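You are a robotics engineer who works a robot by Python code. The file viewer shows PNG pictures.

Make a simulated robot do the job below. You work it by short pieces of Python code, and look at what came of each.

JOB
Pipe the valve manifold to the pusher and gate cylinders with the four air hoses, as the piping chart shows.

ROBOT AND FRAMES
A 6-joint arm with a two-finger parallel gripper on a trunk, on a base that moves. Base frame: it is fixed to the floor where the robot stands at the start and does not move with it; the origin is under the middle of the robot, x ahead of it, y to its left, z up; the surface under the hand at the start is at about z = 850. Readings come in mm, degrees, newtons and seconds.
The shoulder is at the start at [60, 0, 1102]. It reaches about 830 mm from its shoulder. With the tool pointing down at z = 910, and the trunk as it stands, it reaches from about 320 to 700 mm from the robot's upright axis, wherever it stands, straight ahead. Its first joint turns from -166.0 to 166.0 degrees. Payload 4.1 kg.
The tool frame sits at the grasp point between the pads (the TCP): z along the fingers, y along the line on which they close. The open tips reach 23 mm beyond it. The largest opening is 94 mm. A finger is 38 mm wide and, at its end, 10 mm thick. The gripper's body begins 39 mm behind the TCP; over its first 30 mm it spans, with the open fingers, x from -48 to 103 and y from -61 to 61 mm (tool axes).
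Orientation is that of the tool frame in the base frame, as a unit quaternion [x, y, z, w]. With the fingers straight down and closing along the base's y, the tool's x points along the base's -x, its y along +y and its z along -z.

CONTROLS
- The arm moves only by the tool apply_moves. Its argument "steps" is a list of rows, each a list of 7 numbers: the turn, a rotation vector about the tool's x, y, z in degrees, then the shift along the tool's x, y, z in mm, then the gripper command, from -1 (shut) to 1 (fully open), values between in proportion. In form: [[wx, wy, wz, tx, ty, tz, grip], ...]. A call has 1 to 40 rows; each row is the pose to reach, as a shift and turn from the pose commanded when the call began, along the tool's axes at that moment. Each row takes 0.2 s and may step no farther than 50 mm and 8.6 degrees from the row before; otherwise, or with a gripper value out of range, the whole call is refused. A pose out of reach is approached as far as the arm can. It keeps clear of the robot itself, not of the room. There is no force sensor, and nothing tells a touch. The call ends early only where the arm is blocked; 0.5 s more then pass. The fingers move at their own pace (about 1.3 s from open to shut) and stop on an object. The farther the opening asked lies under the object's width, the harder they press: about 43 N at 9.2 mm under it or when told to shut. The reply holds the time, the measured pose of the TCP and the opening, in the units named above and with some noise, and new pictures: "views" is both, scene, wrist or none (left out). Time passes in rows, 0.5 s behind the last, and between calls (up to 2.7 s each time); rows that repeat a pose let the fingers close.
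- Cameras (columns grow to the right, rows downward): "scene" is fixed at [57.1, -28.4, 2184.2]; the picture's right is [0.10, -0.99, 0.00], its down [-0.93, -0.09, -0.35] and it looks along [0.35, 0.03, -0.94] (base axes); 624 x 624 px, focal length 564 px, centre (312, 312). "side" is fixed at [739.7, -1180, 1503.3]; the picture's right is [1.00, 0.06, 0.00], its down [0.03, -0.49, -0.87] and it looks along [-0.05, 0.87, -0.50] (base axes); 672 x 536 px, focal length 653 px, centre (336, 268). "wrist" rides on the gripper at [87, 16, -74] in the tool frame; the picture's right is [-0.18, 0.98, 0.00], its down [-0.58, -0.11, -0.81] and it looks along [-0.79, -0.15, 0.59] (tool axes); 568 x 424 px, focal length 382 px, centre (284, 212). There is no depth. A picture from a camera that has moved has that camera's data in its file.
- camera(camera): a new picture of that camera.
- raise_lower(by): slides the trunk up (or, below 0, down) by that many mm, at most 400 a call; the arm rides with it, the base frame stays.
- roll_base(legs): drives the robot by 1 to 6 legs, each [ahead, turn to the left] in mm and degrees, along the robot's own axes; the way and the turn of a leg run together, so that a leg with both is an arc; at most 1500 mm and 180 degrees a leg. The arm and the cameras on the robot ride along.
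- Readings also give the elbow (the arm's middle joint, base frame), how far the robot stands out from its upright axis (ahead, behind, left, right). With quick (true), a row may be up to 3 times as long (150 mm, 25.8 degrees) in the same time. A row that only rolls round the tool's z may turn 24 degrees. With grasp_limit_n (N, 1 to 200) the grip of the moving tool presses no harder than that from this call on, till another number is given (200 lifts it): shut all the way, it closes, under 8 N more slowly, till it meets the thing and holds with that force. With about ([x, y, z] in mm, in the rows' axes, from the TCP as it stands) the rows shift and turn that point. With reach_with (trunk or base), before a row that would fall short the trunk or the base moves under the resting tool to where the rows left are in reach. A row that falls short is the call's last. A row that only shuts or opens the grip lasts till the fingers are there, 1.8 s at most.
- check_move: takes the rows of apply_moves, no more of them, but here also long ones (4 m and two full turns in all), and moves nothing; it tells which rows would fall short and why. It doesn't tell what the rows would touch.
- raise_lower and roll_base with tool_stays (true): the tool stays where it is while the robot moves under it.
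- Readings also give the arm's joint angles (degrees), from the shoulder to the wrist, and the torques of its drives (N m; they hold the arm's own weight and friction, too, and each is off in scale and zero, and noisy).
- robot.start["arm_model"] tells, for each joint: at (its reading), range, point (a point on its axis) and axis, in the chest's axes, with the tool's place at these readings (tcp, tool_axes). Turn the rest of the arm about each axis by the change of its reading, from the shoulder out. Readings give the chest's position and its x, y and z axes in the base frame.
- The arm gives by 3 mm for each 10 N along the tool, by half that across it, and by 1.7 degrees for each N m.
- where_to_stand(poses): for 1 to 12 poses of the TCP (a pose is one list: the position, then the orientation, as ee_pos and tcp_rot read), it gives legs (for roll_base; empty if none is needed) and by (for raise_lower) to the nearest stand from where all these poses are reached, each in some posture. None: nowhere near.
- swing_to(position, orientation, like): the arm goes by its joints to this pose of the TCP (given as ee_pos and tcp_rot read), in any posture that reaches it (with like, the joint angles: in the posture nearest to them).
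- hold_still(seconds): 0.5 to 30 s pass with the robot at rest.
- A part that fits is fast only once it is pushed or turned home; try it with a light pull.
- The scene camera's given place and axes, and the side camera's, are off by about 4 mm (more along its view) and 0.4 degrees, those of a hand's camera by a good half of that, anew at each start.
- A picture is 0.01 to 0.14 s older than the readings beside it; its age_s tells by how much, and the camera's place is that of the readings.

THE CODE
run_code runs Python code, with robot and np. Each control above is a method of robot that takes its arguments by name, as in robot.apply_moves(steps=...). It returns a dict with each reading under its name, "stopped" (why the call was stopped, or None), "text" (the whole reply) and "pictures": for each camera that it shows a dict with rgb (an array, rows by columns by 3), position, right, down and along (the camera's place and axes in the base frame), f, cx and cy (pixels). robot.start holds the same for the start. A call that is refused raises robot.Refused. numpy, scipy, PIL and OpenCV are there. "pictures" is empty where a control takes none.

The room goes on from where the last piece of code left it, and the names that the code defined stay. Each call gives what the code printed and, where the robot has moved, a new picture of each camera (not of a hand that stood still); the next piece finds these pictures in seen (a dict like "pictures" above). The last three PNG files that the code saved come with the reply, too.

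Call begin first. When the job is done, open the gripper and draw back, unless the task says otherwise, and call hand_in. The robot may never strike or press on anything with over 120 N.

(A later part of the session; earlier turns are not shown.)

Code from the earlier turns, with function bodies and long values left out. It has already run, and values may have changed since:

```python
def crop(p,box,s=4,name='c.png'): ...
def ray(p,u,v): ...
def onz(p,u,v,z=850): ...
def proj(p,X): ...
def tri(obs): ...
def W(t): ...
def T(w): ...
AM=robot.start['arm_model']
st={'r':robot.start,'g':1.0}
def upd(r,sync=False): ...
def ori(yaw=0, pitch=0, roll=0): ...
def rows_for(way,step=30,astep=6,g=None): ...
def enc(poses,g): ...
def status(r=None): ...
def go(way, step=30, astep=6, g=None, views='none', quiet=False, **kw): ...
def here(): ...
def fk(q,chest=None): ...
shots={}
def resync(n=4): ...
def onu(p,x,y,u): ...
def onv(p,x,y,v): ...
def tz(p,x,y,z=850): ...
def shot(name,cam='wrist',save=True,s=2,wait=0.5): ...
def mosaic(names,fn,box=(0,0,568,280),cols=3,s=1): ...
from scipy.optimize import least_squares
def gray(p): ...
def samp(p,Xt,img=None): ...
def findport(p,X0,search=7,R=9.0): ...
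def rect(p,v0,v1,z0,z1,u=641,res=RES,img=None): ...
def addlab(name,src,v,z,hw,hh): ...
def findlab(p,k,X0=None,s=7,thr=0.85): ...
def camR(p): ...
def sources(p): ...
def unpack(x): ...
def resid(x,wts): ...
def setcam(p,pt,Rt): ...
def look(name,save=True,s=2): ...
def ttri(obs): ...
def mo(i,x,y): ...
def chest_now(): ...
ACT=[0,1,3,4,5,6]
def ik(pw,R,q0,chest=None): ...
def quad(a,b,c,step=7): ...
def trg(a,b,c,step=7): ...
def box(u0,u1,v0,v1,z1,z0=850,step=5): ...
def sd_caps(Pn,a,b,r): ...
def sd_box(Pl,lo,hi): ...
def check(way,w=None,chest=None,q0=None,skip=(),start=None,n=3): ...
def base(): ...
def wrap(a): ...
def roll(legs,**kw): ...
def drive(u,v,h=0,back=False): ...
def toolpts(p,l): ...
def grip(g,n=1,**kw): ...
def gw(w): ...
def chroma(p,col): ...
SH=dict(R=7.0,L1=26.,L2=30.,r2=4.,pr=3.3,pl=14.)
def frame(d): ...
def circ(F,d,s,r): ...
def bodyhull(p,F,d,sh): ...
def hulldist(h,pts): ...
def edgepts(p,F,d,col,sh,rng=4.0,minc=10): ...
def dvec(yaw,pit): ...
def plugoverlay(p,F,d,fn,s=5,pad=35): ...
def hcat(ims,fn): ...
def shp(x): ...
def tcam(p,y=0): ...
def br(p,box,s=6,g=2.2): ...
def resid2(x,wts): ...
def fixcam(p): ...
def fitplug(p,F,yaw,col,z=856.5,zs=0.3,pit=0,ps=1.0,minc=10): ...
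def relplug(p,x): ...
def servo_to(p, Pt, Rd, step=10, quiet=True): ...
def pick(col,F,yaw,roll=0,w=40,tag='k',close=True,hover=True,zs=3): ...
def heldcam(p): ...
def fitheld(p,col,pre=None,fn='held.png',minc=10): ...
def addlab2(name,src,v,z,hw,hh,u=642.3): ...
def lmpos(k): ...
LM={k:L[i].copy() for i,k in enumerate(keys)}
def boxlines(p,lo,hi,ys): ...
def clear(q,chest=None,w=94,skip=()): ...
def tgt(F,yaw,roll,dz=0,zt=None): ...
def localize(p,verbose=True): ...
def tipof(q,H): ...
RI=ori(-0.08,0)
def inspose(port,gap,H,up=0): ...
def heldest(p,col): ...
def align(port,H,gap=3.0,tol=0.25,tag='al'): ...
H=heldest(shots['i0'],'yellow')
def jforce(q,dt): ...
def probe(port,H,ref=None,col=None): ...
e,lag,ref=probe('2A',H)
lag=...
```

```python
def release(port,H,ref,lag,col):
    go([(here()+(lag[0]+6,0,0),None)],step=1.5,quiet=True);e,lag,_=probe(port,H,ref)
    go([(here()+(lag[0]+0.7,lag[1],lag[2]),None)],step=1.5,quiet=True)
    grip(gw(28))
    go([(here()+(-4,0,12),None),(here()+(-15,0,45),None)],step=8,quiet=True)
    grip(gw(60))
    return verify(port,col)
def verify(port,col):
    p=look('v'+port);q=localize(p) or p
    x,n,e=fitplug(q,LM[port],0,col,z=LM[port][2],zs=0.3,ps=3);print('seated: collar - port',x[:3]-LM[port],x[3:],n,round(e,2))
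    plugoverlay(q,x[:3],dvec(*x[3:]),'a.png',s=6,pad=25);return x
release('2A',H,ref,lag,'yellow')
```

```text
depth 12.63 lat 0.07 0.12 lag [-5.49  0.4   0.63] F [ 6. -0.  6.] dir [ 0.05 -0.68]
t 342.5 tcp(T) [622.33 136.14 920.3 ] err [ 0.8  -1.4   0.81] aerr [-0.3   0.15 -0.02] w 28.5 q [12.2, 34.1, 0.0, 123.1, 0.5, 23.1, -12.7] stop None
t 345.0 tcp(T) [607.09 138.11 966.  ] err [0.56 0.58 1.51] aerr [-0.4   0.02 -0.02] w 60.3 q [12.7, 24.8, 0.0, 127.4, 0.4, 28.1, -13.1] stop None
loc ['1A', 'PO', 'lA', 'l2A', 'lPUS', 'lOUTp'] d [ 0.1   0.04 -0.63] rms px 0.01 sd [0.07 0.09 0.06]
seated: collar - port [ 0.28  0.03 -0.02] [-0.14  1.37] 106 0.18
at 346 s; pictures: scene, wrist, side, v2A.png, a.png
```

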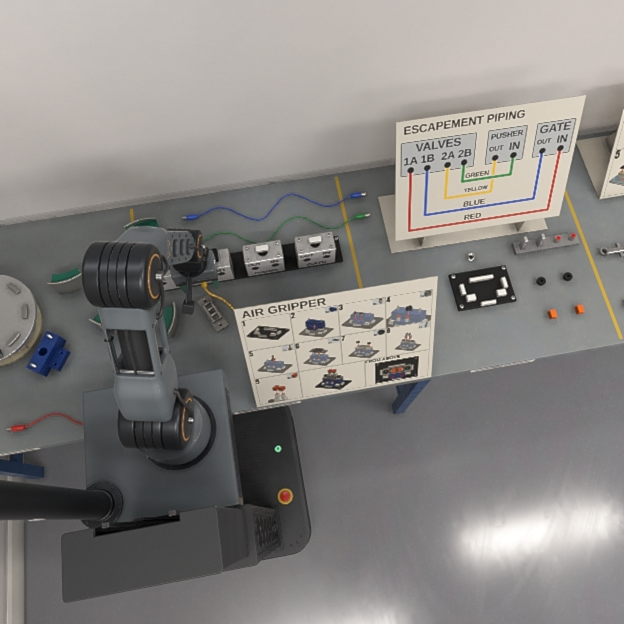

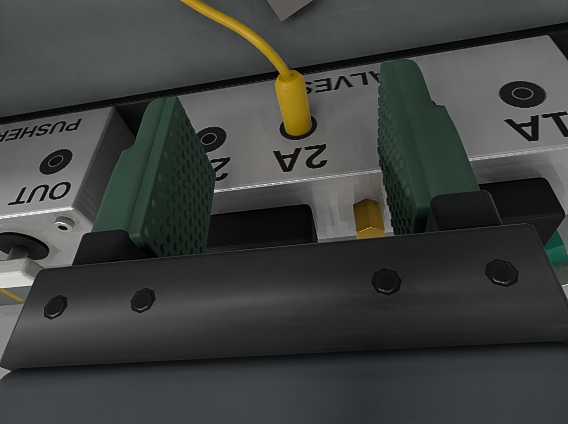

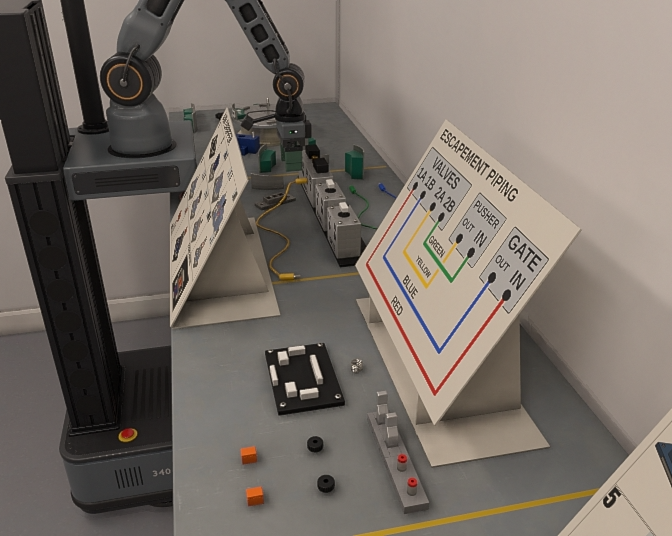

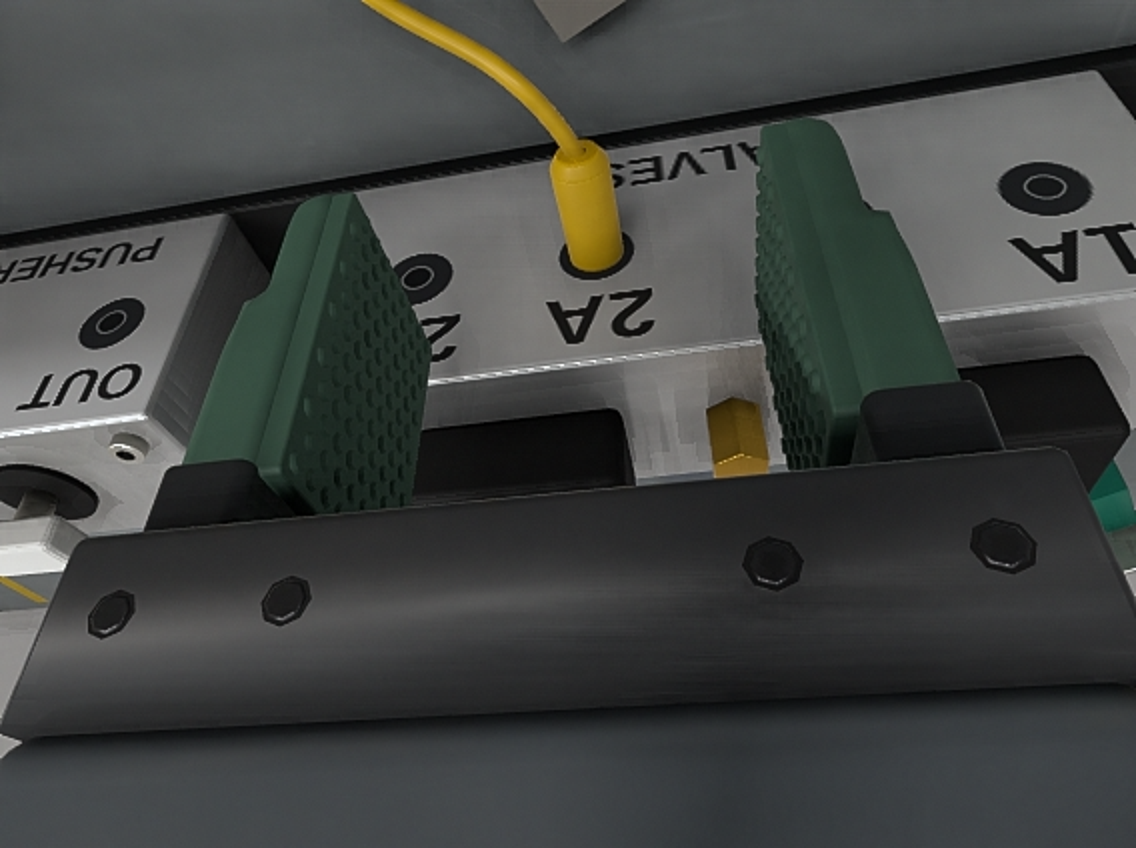

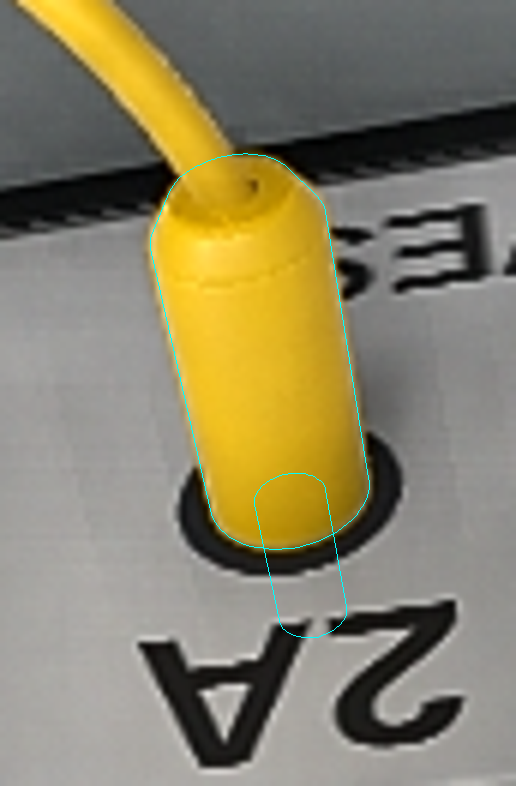

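```python
D=seen['side'];print(tz(D,279,276,856.5),tz(D,294,276.5,856.5),tz(D,300,277,856.5))
way=[((605,120,1010),ori(-10,0)),((600,-100,1010),ori(-50,0)),((590,-215,975),ori(-60,-12))]
c=check(way)
if c[0]>10 and c[1]<1: go(way);look('k')
```

```text
[ 519.06 -238.08  856.5 ] [ 547.39 -246.44  856.5 ] [ 558.5  -250.92  856.5 ]
ik err 0.0 dq 8 q [53. 55.  0. 69.  2. 68.  6.] [(19, 'rail', 'fing', [590.0, -215.0, 975.0]), (44, 'board', 'cam', [603.0, 22.0, 1010.0]), (87, 'greenF', 'fing', [606.0, 129.0, 987.0])]
t 349.0 tcp(T) [ 589.75 -214.78  973.9 ] err [-0.25  0.22 -1.1 ] aerr [ 0.01  0.26 -0.05] w 60.3 q [53.2, 55.2, 0.0, 68.6, 1.6, 68.3, 6.0] stop None
at 349 s; pictures: scene, wrist, side, k.png
```

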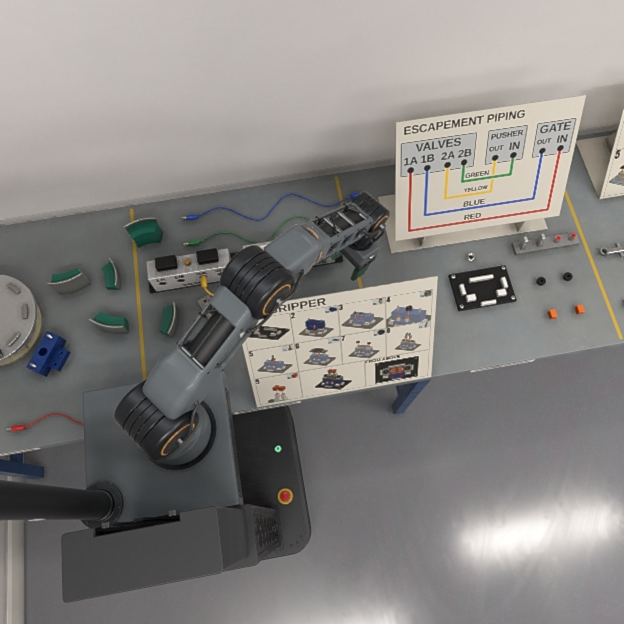

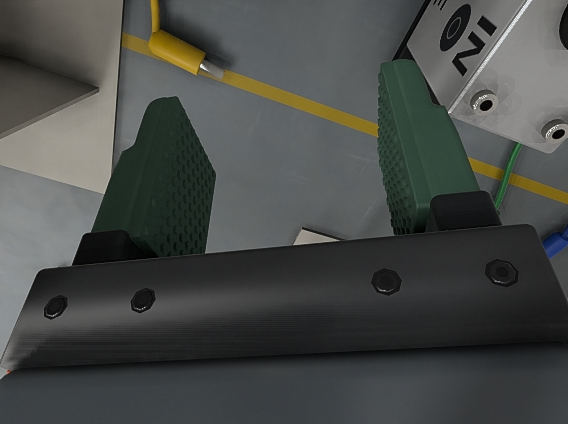

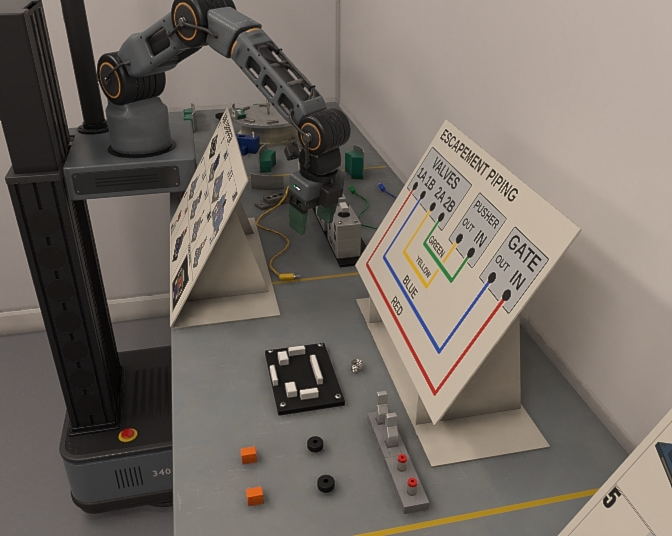

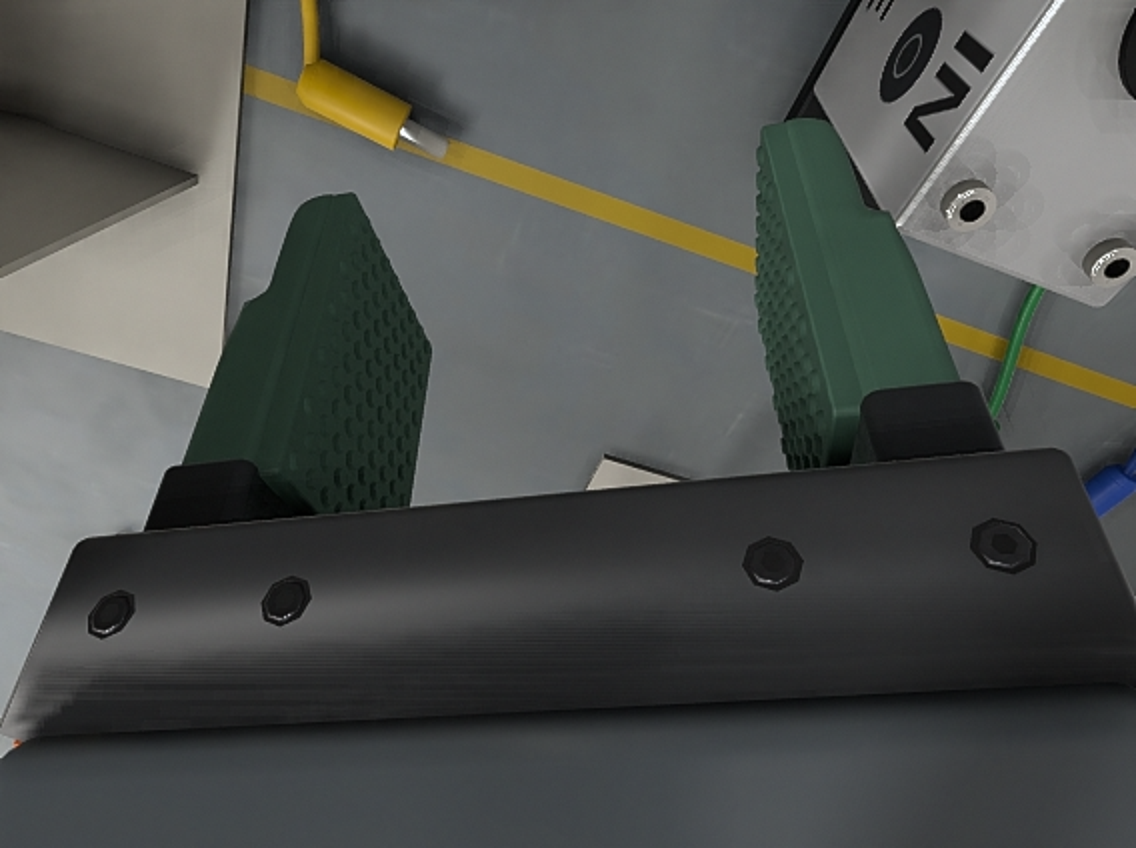

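```python
p=shots['k'];F=tz(p,403/2,126/2,856.5);Rr=tz(p,308/2,80/2,856.5);yw=np.degrees(np.arctan2(*(F-Rr)[1::-1]));print(F,Rr,yw)
x,n,e=fitplug(p,F,yw,'yellow',zs=1);print(x,n,e)
print('hose',[tz(p,a/2,b/2,853) for a,b in[(311,50),(309,5)]],'foot',tz(p,247/2,0,852),tz(p,222/2,350/2,852),'rib',tz(p,197/2,180/2,852))
FX=-1
way=[((580,-235,950),ori(-30,0)),tgt(x[:2],x[3],0,30),tgt(x[:2],x[3],0)]
check(way,w=36)
FX=21
check([tgt((588,-275),-60,0,30),tgt((588,-275),-60,0,0)],w=36)
```

```text
[ 545.18 -242.36  856.5 ] [ 518.64 -239.23  856.5 ] -6.724786862964343
[ 544.84 -243.26  856.24   -8.41   -0.54] 79 0.20727893748030723
hose [array([ 517.64, -232.66,  853.  ]), array([ 515.81, -221.84,  853.  ])] foot [ 500.28 -226.62  852.  ] [ 499.62 -346.76  852.  ] rib [ 489.34 -282.58  852.  ]
ik err 0.0 dq 8 q [ 58.  60.   0.  79.  -0.  41. -50.] [(4, 'board', 'fore', [546.0, -243.0, 874.0]), (26, 'rail', 'fing', [588.0, -219.0, 970.0]), (73, 'chart', 'body', [546.0, -243.0, 874.0])]
ik err 0.0 dq 5 q [56. 64.  0. 69. -0. 47.  4.] [(22, 'board', 'fore', [578.0, -257.0, 874.0]), (22, 'rail', 'body', [578.0, -257.0, 889.0]), (58, 'chart', 'body', [578.0, -257.0, 874.0])]
at 349 s; pictures: none, as the robot has not moved
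```

```python
c,Rc=chest_now()
for du in (60,100):
    FX=-1
    check([((580,-235,950),ori(-30,0)),tgt(x[:2],x[3],0,30),tgt(x[:2],x[3],0)],w=36,chest=(c+W([du,0,0]),Rc))
FX=21
print(base())
```

```text
ik err 0.0 dq 13 q [ 64.  56.   0.  87.  -0.  37. -56.] [(15, 'board', 'fore', [546.0, -243.0, 874.0]), (26, 'rail', 'fing', [588.0, -219.0, 970.0]), (73, 'chart', 'body', [546.0, -243.0, 874.0])]
ik err 0.0 dq 19 q [ 68.  54.   0.  92.  -0.  34. -60.] [(21, 'board', 'fore', [546.0, -243.0, 874.0]), (26, 'rail', 'fing', [588.0, -219.0, 970.0]), (73, 'chart', 'body', [546.0, -243.0, 874.0])]
(array([ 202.52,  213.97, 1154.1 ]), np.float64(-0.002662277834559593))
at 349 s; pictures: none, as the robot has not moved
```

```python
go([((595,-220,1010),ori(-45,0))],quiet=True)
roll([[90,0]],tool_stays=True);resync(1)
FX=-1
way=[((580,-235,960),ori(-30,0)),tgt(x[:2],x[3],0,30)]
c=check(way+[tgt(x[:2],x[3],0)],w=36)
if c[0]>12 and c[1]<1:
    go(way,g=gw(34),step=15)
    x=pick('yellow',x[:2],x[3],w=34,hover=False)
    h=here()
    go([(h+(0,0,6),None),(h+(25,-15,8),ori(-35,0)),(h+(42,-30,8),ori(-65,0)),(h+(42,-30,0.8),None)],step=6,astep=4)
    grip(gw(34));go([(here()+(0,0,30),None)],quiet=True);look('k')
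FX=21
```

```text
base (array([ 292.99,  213.82, 1154.7 ]), np.float64(-0.013677987070537037)) None
t 353.1 tcp(T) [ 595.21 -219.67 1008.3 ] err [-90.2    0.55  -2.38] aerr [0.18 0.2  0.28] w 60.3 q [60.7, 37.7, 0.0, 93.3, -0.2, 49.2, -15.3] stop None
ik err 0.0 dq 9 q [ 67.  54.   0.  91.  -0.  35. -59.] [(19, 'board', 'fore', [546.0, -243.0, 874.0]), (34, 'rail', 'fing', [585.0, -230.0, 976.0]), (73, 'chart', 'body', [546.0, -243.0, 874.0])]
t 356.0 tcp(T) [ 546.71 -243.32  905.4 ] err [0.88 0.09 1.1 ] aerr [-0.23 -0.02  0.02] w 34.2 q [67.1, 50.3, 0.0, 92.2, 0.4, 37.7, -59.0] stop None
plug [ 534.08 -240.43  868.97   -9.47  -28.65] 103 0.38 in tool [13.02  1.23 35.88] [-0.88 -0.02  0.48]
Traceback (most recent call last):
  File "code57", line 9, in <module>
    x=pick('yellow',x[:2],x[3],w=34,hover=False)
  File "code27", line 22, in pick
    if n<50 or e>0.45 or abs(x[2]-856.5)>2.5: hcat(ims,'pick.png');raise RuntimeError('bad fit')
                                                                   ^^^^^^^^^^^^^^^^^^^^^^^^^^^^^
RuntimeError: bad fit
at 356 s; pictures: scene, wrist, side, pick.png
```

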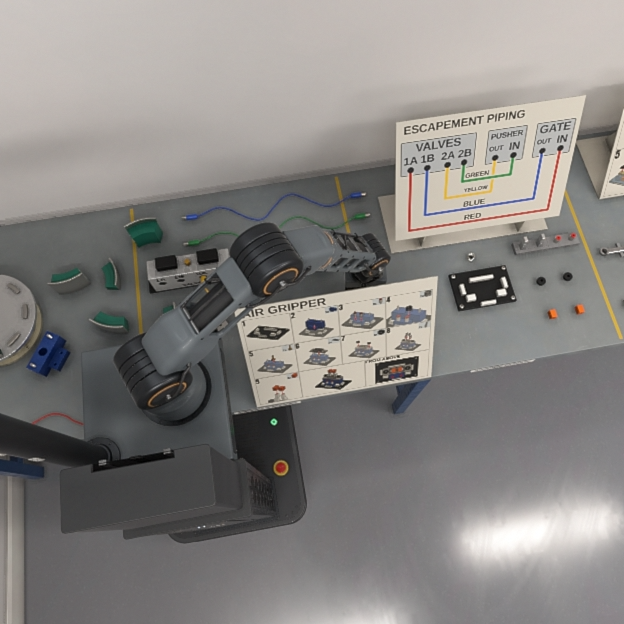

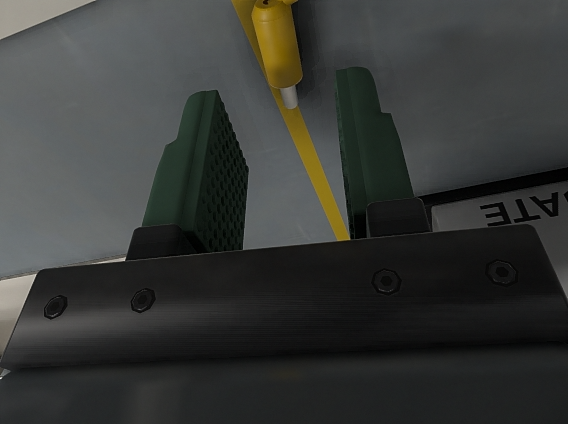

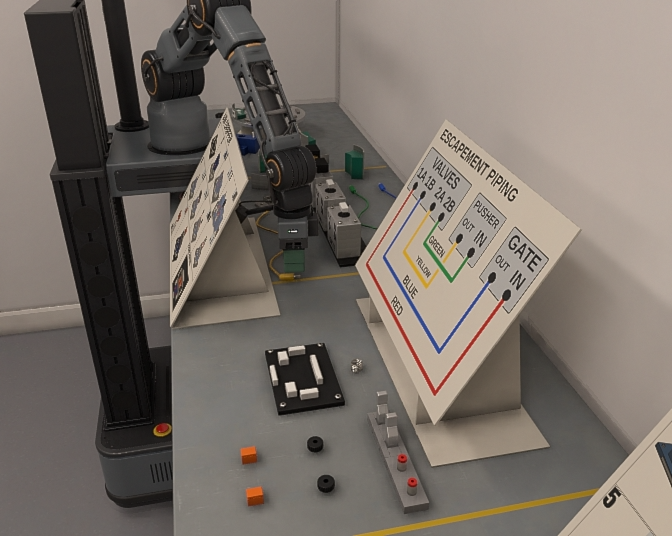

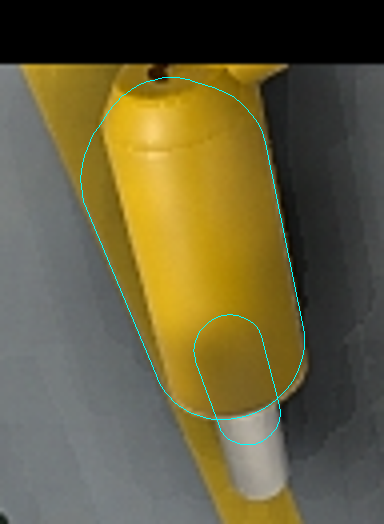

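```python
x=np.array([544.84,-243.26,856.5,-8.4,0]);p=shots['k0']
plugoverlay(p,x[:3],dvec(*x[3:]),'pick.png')
FX=-1;ZT=875
servo_to(p,*tgt(x[:2],x[3],0,6));p=look('k1',save=False);servo_to(p,*tgt(x[:2],x[3],0,0))
FX=21;ZT=874.3
grip(gw(17));grip(-1,2)
h=here();way=[(h+(0,0,6),None),(h+(25,-20,8),ori(-35,0)),(h+(42,-45,8),ori(-68,0)),(h+(42,-45,0.8),None)]
c=check(way)
if c[0]>10:
    go(way,step=6,astep=4)
    grip(gw(34));go([(here()+(-7,17,30),None)],quiet=True);look('k')
```

```text
t 359.3 tcp(T) [ 547.12 -241.88  874.8 ] err [1.88 1.88 1.1 ] aerr [0.05 0.03 0.13] w 17.3 q [67.0, 54.4, 0.0, 90.9, -0.2, 35.0, -58.7] stop None
t 360.3 tcp(T) [ 547.1  -241.97  874.8 ] err [1.85 1.78 1.1 ] aerr [0.05 0.03 0.13] w 11.2 q [67.0, 54.4, 0.0, 90.9, -0.2, 35.0, -58.7] stop None
ik err 0.0 dq 7 q [65. 62.  0. 73. -0. 44.  3.] [(20, 'board', 'fore', [545.0, -244.0, 880.0]), (22, 'chart', 'body', [587.0, -289.0, 874.0]), (29, 'rail', 'body', [564.0, -259.0, 881.0])]
t 364.6 tcp(T) [ 586.27 -289.3   874.5 ] err [-0.98 -0.55  0.  ] aerr [ 0.05  0.1  -0.05] w 11.2 q [65.0, 62.5, 0.0, 73.0, 0.2, 44.6, 2.8] stop None
t 365.5 tcp(T) [ 586.13 -289.06  874.7 ] err [-1.11 -0.3   0.2 ] aerr [ 0.05  0.1  -0.05] w 34.4 q [65.0, 62.4, 0.0, 73.1, 0.2, 44.5, 2.8] stop None
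at 367 s; pictures: scene, wrist, side, pick.png, k.png
```

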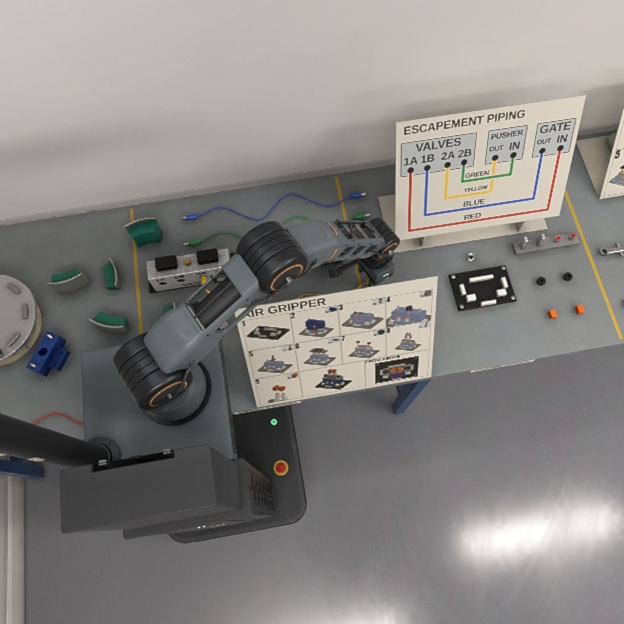

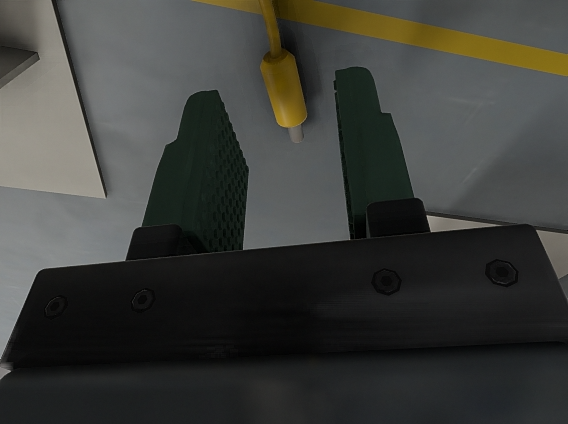

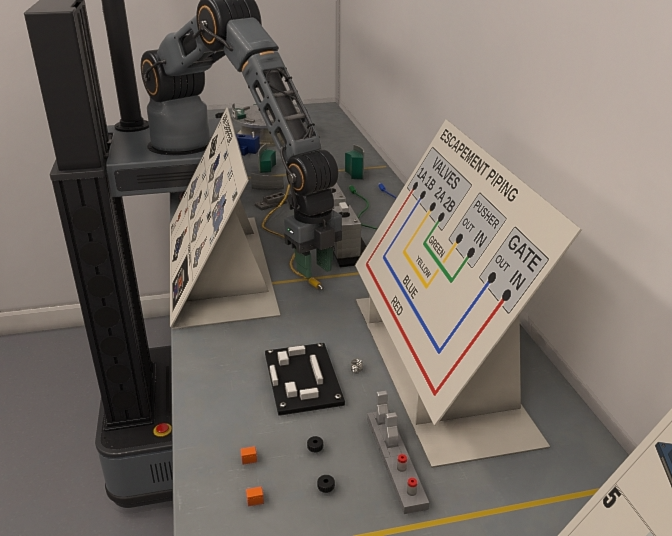

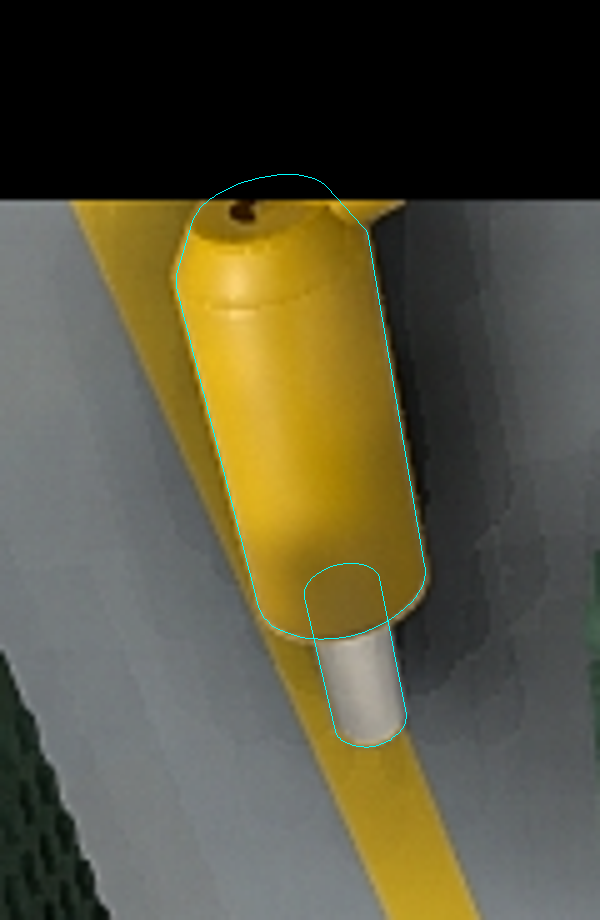

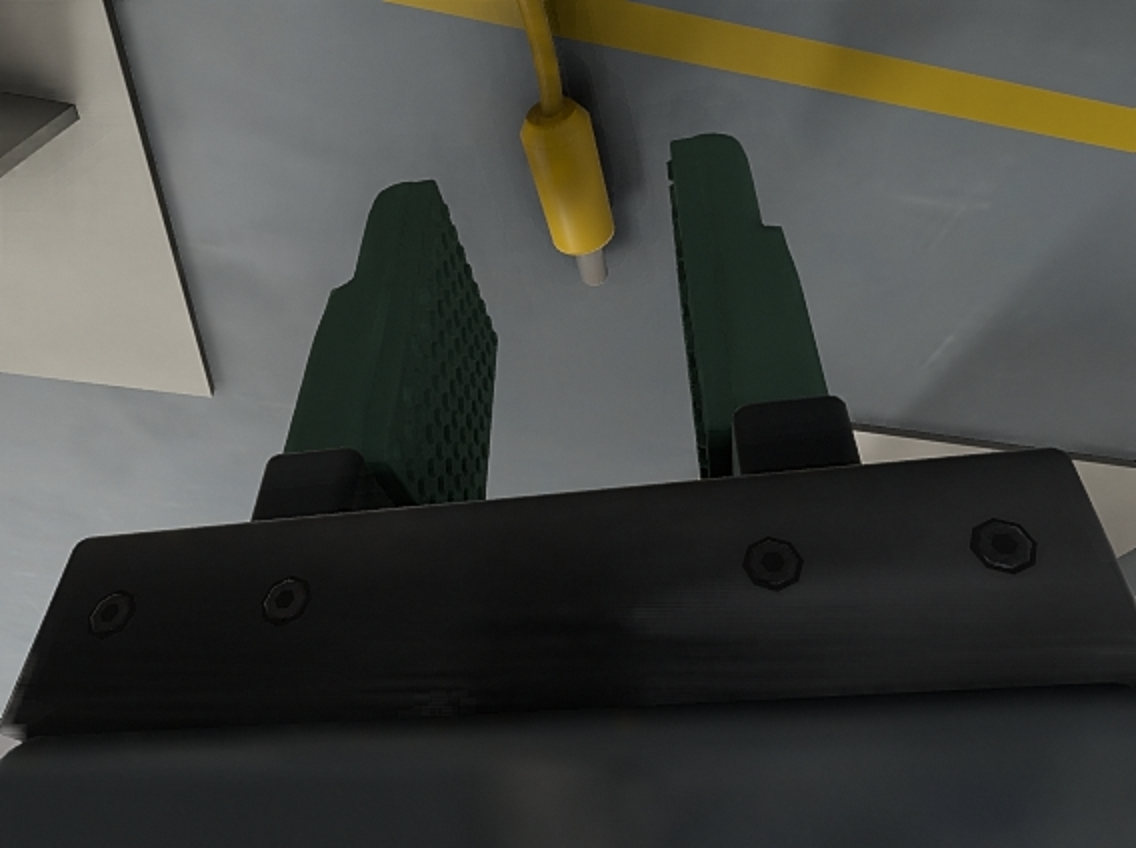

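```python
def rough(p,a,b):
    F=tz(p,*a,856.5);Rr=tz(p,*b,856.5);return F,np.degrees(np.arctan2(*(F-Rr)[1::-1]))
F,yw=rough(shots['k'],(583/2,236/2),(551/2,113/2));print(F,yw)
x=pick('yellow',F,yw,w=34,hover=False)
go([(here()+(0,2,12),None)],step=5,quiet=True)
p=look('h4',save=False);H=heldest(p,'yellow');print(H)
way=[((590,-240,950),ori(-50,0)),((598,-190,1030),ori(-25,0)),((605,-100,1150),ori(-10,0)),((605,30,1255),ori(0,0))]
c=check(way+[((603,20,1100),RI),(inspose('PO',15,H,30),RI)])
if c[0]>12 and c[1]<1: go(way,step=14)
```

```text
[ 586.97 -289.06  856.5 ] -66.1190625057109
plug [ 586.67 -287.16  858.01  -65.85    0.18] 126 0.19 in tool [-16.14  -0.67  47.4 ] [-1.    0.04 -0.01]
plug [ 586.48 -287.56  857.31  -65.68    0.53] 126 0.19 in tool [-20.99  -0.98  27.32] [-1.    0.   -0.01]
plug [ 586.46 -287.68  857.01  -65.61    0.25] 125 0.19 in tool [-20.9   -1.07  18.32] [-1. -0. -0.]
t 371.2 tcp(T) [ 576.3  -268.55  873.3 ] err [1.15 0.06 0.35] aerr [ 0.02 -0.07  0.03] w 17.1 q [65.1, 59.2, 0.0, 80.5, 0.2, 40.5, 0.5] stop None
t 372.2 tcp(T) [ 576.27 -268.65  873.3 ] err [ 1.12 -0.04  0.35] aerr [ 0.02 -0.07  0.03] w 11.2 q [65.1, 59.2, 0.0, 80.4, 0.2, 40.5, 0.5] stop None
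held [-20.45  -0.19  16.16 180.5   -0.32] 59 0.25 tip [-33.65  -0.31  16.08]
[-20.75   0.    17.6  180.     0.  ]
ik err 0.0 dq 5 q [ 41.  24.   0. 135.  -0.  22. -41.] [(25, 'board', 'cam', [598.0, 13.0, 1013.0]), (25, 'rail', 'body', [580.0, -258.0, 907.0]), (61, 'chart', 'body', [580.0, -258.0, 907.0])]
t 381.3 tcp(T) [ 605.99   29.82 1254.9 ] err [ 0.99 -0.18 -0.1 ] aerr [-0.07 -0.36  0.24] w 11.2 q [36.3, -11.2, 0.0, 113.4, 0.1, 77.6, -36.1] stop None
at 382 s; pictures: scene, wrist, side, pick.png, held.png
```

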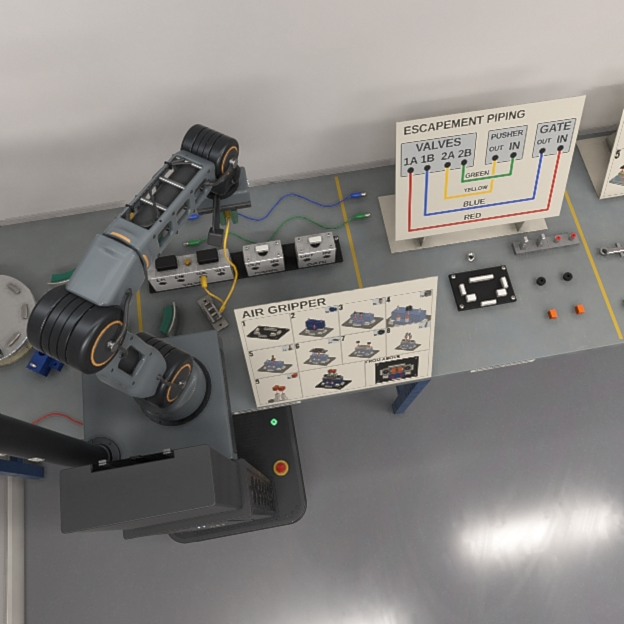

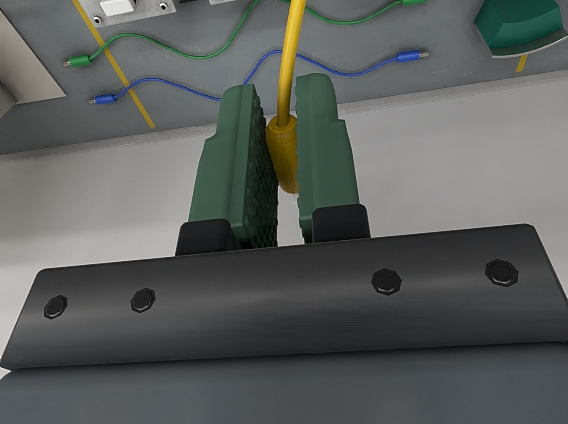

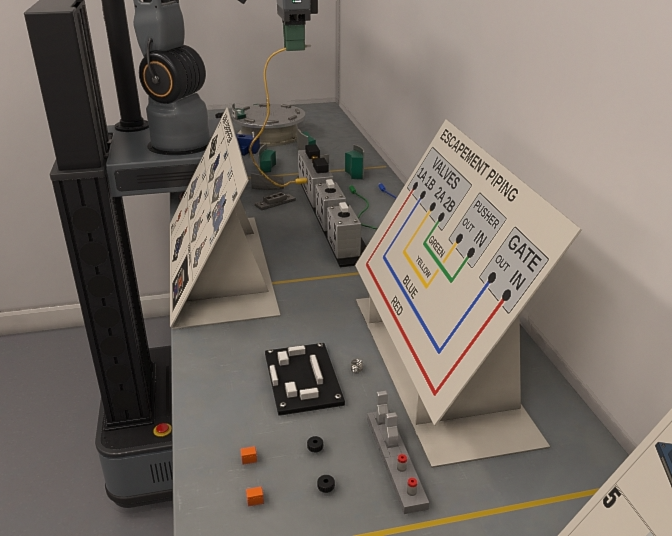

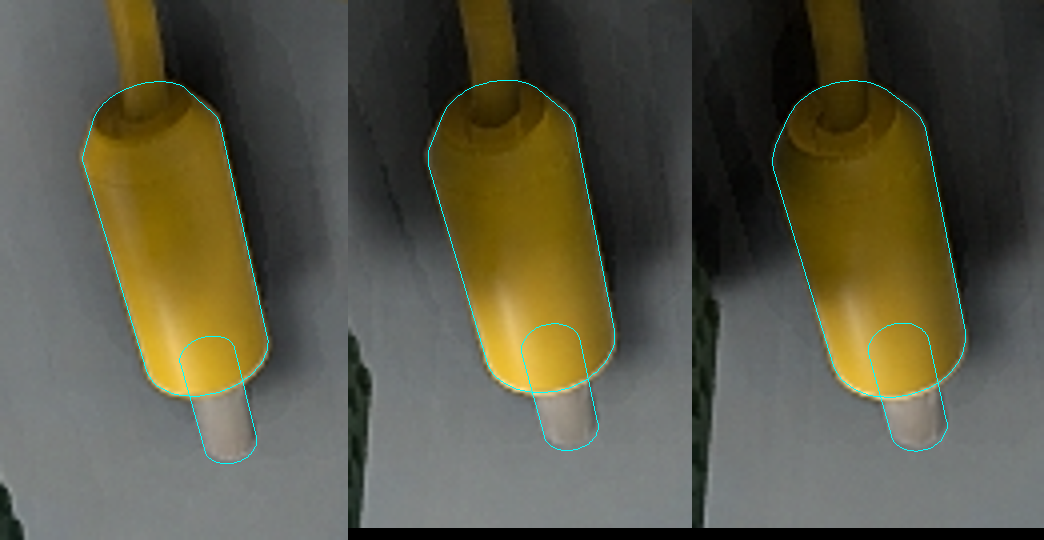

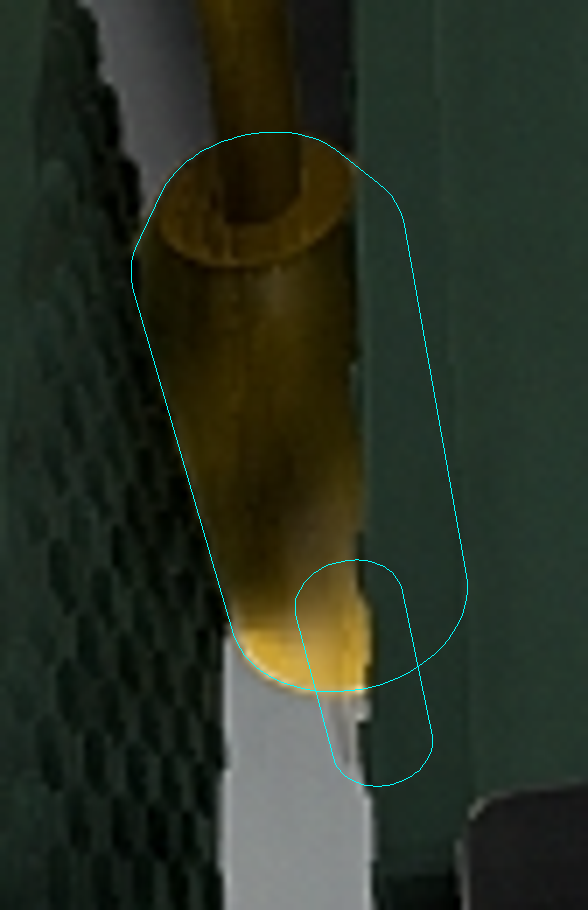

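```python
def fitheld(p,col,pre=None,fn='held.png',minc=10,sig=(2.0,0.15,2.0,0.4,1.0)):
    a,b=st['pre'] if pre is None else pre
    q=heldcam(p);x0=np.r_[a[0],0,a[2],180,0];x=x0.copy();sig=np.array(sig)
    for rng in (7,5,4,3):
        E=edgepts(q,x[:3],dvec(*x[3:]),col,SH,rng=rng,minc=minc);E=E[E[:,0]<294]
        f=lambda x:np.r_[hulldist(bodyhull(q,x[:3],dvec(*x[3:]),SH)[1],E)/0.5,np.repeat((x-x0)/sig/2,4)]
        so=least_squares(f,x,loss='soft_l1');x=so.x
    im=plugoverlay(q,x[:3],dvec(*x[3:]),fn,s=7,pad=18)
    print('held',x,len(E),round(np.median(np.abs(so.fun[:len(E)]))*0.5,2),'tip',x[:3]+dvec(*x[3:])*SH['pl']);return x
print('ref');fitheld(shots['i0'],'yellow',pre=(np.array([-20.4,0,18.2]),0));fitheld(shots['h3'],'yellow',pre=(np.array([-20.4,0,18.2]),0));fitheld(shots['h1'],'red',pre=(np.array([-20.7,0,18.]),0))
roll([[-85,0]],tool_stays=True);resync(1)
p=look('h5',save=False);fitheld(p,'yellow')
way=[((603,20,1100),RI),(inspose('PO',15,H,30),RI)]
c=check(way)
if c[0]>12 and c[1]<1:
    go(way,step=14);p=look('i1');q=localize(p);fitheld(p,'yellow')
```

```text
ref
held [-21.4    0.01  18.71 180.04  -0.17] 67 0.22 tip [-34.6   -0.    18.67]
held [-21.53   0.02  18.79 179.85   0.11] 66 0.23 tip [-34.73   0.05  18.82]
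held [-20.8   -0.05  17.72 180.12  -1.13] 68 0.21 tip [-34.    -0.08  17.46]
base (array([ 206.84,  213.77, 1154.3 ]), np.float64(-0.1388173986169545)) None
t 384.0 tcp(T) [ 602.6    27.78 1255.2 ] err [84.26 -1.53  0.64] aerr [ 0.03 -0.24  0.13] w 11.2 q [28.8, 1.8, 0.0, 99.9, 0.1, 78.0, -28.6] stop None
held [-20.66  -0.15  16.63 180.3    0.77] 67 0.23 tip [-33.86  -0.22  16.81]
ik err 0.0 dq 4 q [ 32.  31.   0. 120.   0.  29. -32.] [(25, 'board', 'cam', [598.0, 13.0, 1013.0]), (29, 'rail', 'fing', [594.0, 7.0, 948.0]), (89, 'gray', 'fing', [594.0, 7.0, 948.0])]
t 390.0 tcp(T) [595.56   9.4  946.5 ] err [ 1.97  2.14 -1.79] aerr [ 0.03 -0.23  0.18] w 11.2 q [31.9, 31.2, 0.0, 120.2, 0.2, 28.4, -31.9] stop None
loc ['2B', 'GO', 'l2B', 'lOUTg', 'lGA'] d [ 0.14  0.23 -0.55] rms px 0.04 sd [0.08 0.12 0.08]
held [-20.16  -0.12  16.15 180.49   0.79] 66 0.24 tip [-33.36  -0.24  16.34]
at 391 s; pictures: scene, wrist, side, i1.png, held.png
```

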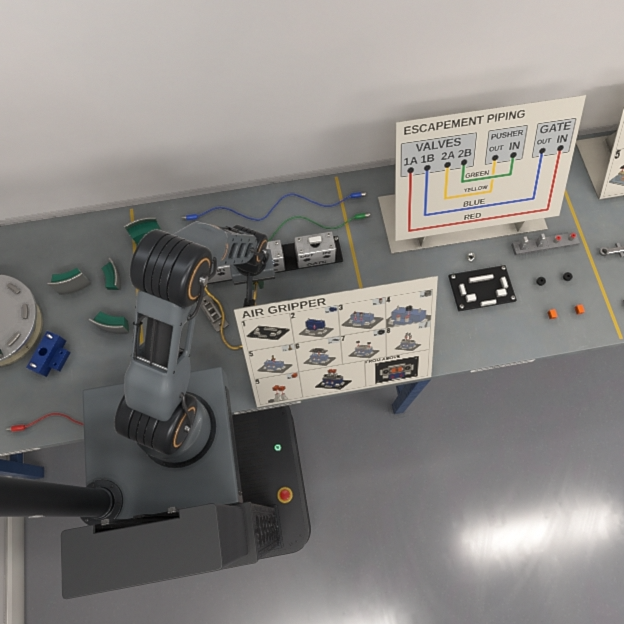

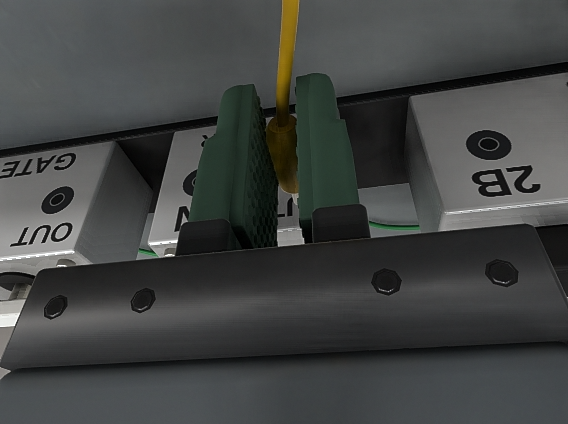

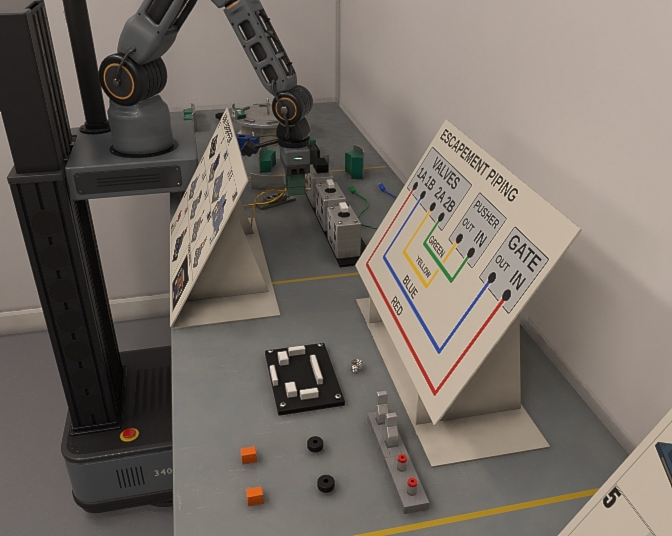

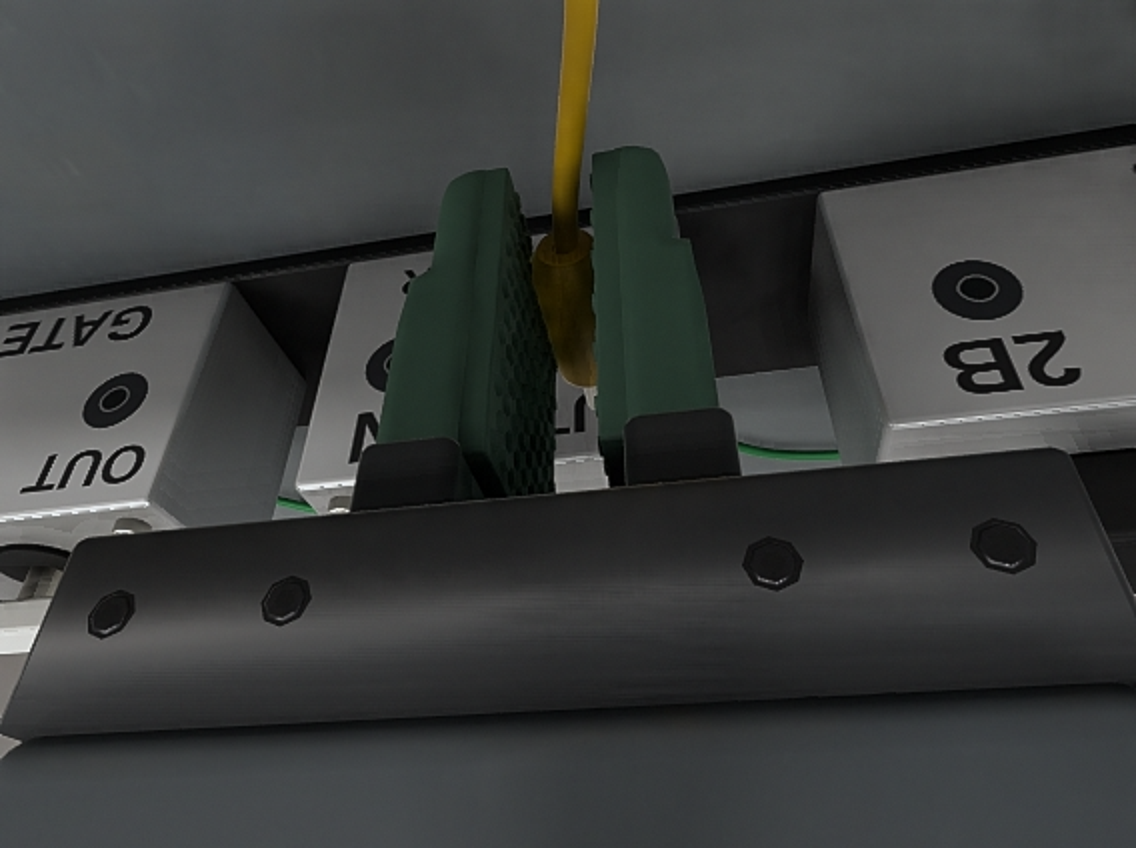

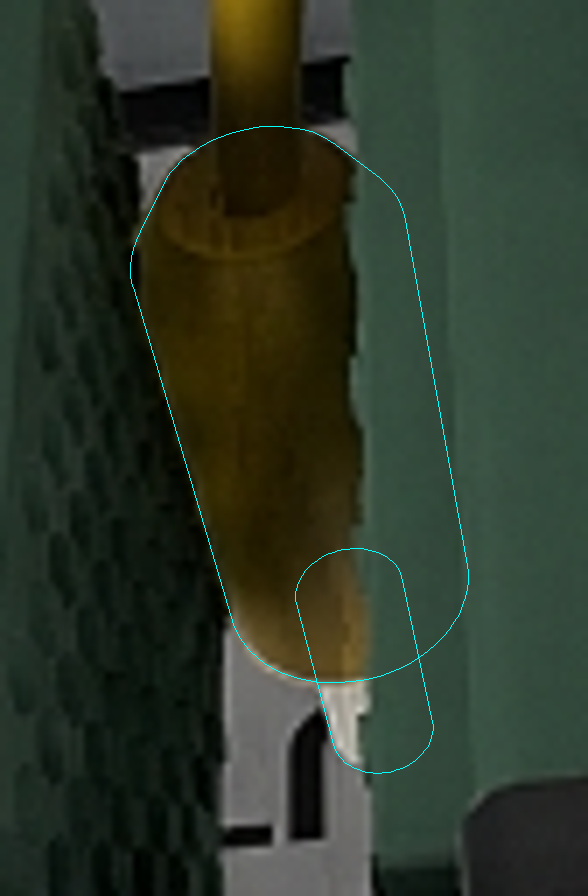

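```python
def insert(port,H,col):
    p=look('i',save=False);q=localize(p)
    servo_to(q,inspose(port,9,H),RI,step=8)
    p=look('i',save=False);q=localize(p,False)
    servo_to(q,inspose(port,4.5,H),RI,step=3)
    for i in range(4):
        p=look('al',save=False);q=localize(p,verbose=(i==0));gap=4.5-0.8*(i+1)
        tip,d=tipof(q,H);e=tip-LM[port];print('tip err',e)
        if abs(e[1])<0.35 and abs(e[2])<0.3: break
        servo_to(q,inspose(port,gap,H),RI,step=3)
    e,lag,ref=probe(port,H);last=e[0]
    for i in range(22):
        lat=-0.6*np.clip(e[1:],-0.6,0.6) if e[0]<0 else np.zeros(2)
        go([(here()+(2.0,*lat),None)],step=1.0,quiet=True)
        e,lag,_=probe(port,H,ref)
        if e[0]<4 and lag[0]<-3.5: print('MISSED');go([(here()+(-8,0,0),None)],quiet=True);return False
        if lag[0]<-8.0 and e[0]-last<0.3: break
        if lag[0]<-13: break
        last=e[0]
    if e[0]<11.3: print('NOT HOME');st['ins']=(ref,lag);return False
    d0=e[0];print('pull')
    go([(here()+(lag[0]-2.5,0,0),None)],step=1.2,quiet=True);e,lag,_=probe(port,H,ref)
    if d0-e[0]>0.6: print('NOT HOLDING');st['ins']=(ref,lag);return False
    release(port,H,ref,lag,col);return True
H=np.array([-20.8,0,16.7,180,0])
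insert('PO',H,'yellow')
```

```text
loc ['2B', 'GO', 'l2B', 'lOUTg', 'lGA'] d [ 0.13  0.23 -0.5 ] rms px 0.04 sd [0.08 0.12 0.08]
loc ['2B', 'GO', 'lGA'] d [ 0.38 -0.29 -1.03] rms px 0.02 sd [0.09 0.13 0.08]
tip err [-4.92 -0.19  0.17]
depth -4.95 lat -0.22 0.20 lag [0. 0. 0.] F [0. 0. 0.] dir [-0.29  0.1 ]
depth -2.94 lat -0.64 -0.05 lag [ 0.02 -0.57 -0.12] F [ 0. -0. -0.] dir [-0.28  0.08]
depth -1.37 lat 0.02 -0.14 lag [-0.42 -0.27 -0.24] F [-1. -0.  1.] dir [-0.27  0.09]
few landmarks [('2B', array([531.63, 174.28]))]
depth 0.08 lat -0.72 0.17 lag [-0.96 -0.99 -0.02] F [-0.  0.  2.] dir [-0.26  0.09]
few landmarks [('2B', array([532.85, 171.38]))]
depth 2.27 lat 0.19 -0.52 lag [-0.7  -0.08 -0.56] F [1. 1. 5.] dir [-0.29 -0.17]
few landmarks [('2B', array([534.44, 168.16]))]
depth 4.53 lat 0.11 0.19 lag [-0.44 -0.19  0.17] F [1. 1. 8.] dir [-0.26 -0.18]
few landmarks []
depth 4.94 lat -0.68 0.09 lag [-1.98 -1.    0.14] F [3. 2. 8.] dir [-0.25 -0.31]
few landmarks []
depth 7.00 lat -0.19 -0.60 lag [-1.92 -0.46 -0.54] F [3. 3. 8.] dir [-0.34 -0.34]
few landmarks []
depth 7.01 lat -0.47 -0.56 lag [-3.9  -0.75 -0.48] F [4. 3. 9.] dir [-0.32 -0.37]
few landmarks []
depth 7.68 lat 0.49 -0.76 lag [-5.19  0.3  -0.59] F [ 7.  7. 10.] dir [-0.48 -0.51]
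few landmarks []
depth 8.83 lat 0.58 -0.28 lag [-6.05  0.28 -0.14] F [9. 5. 8.] dir [-0.33 -0.47]
few landmarks []
depth 12.52 lat 0.14 -0.75 lag [-4.34 -0.24 -0.57] F [ 6.  4. 11.] dir [-0.17 -0.53]
few landmarks []
depth 13.54 lat 0.37 -0.23 lag [-5.31  0.04 -0.03] F [ 8.  6. 13.] dir [-0.25 -0.57]
few landmarks []
depth 14.17 lat -0.02 -0.50 lag [-6.63 -0.32 -0.19] F [14. 10. 12.] dir [-0.32 -0.75]
few landmarks []
depth 13.82 lat -0.12 -0.80 lag [-8.92 -0.34 -0.38] F [19. 16. 13.] dir [-0.46 -0.93]
pull
few landmarks []
depth 14.11 lat 0.10 -0.00 lag [ 2.51 -0.25 -0.13] F [-4. -1.  9.] dir [-0.14 -0.01]
few landmarks []
depth 13.99 lat 0.20 -0.02 lag [-5.98 -0.14  0.13] F [11.  5.  7.] dir [-0.25 -0.47]
t 417.6 tcp(T) [622.88   7.08 917.1 ] err [ 0.51  1.17 -0.89] aerr [-0.3   0.2  -0.03] w 28.1 q [30.2, 38.7, 0.0, 113.6, 0.3, 27.6, -30.4] stop None
t 420.3 tcp(T) [607.86   7.65 962.7 ] err [ 0.49  1.73 -0.29] aerr [-0.28  0.09 -0.03] w 60.3 q [31.2, 30.3, 0.0, 117.6, 0.3, 31.9, -31.5] stop None
loc ['2B', 'GO', 'l2B', 'lHER', 'lOUTp', 'lOUTg', 'lGA'] d [ 0.14 -0.7  -0.33] rms px 0.08 sd [0.09 0.12 0.08]
seated: collar - port [ 0.33 -0.03 -0.05] [0.12 1.75] 108 0.18
at 421 s; pictures: scene, wrist, side, vPO.png, a.png
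```

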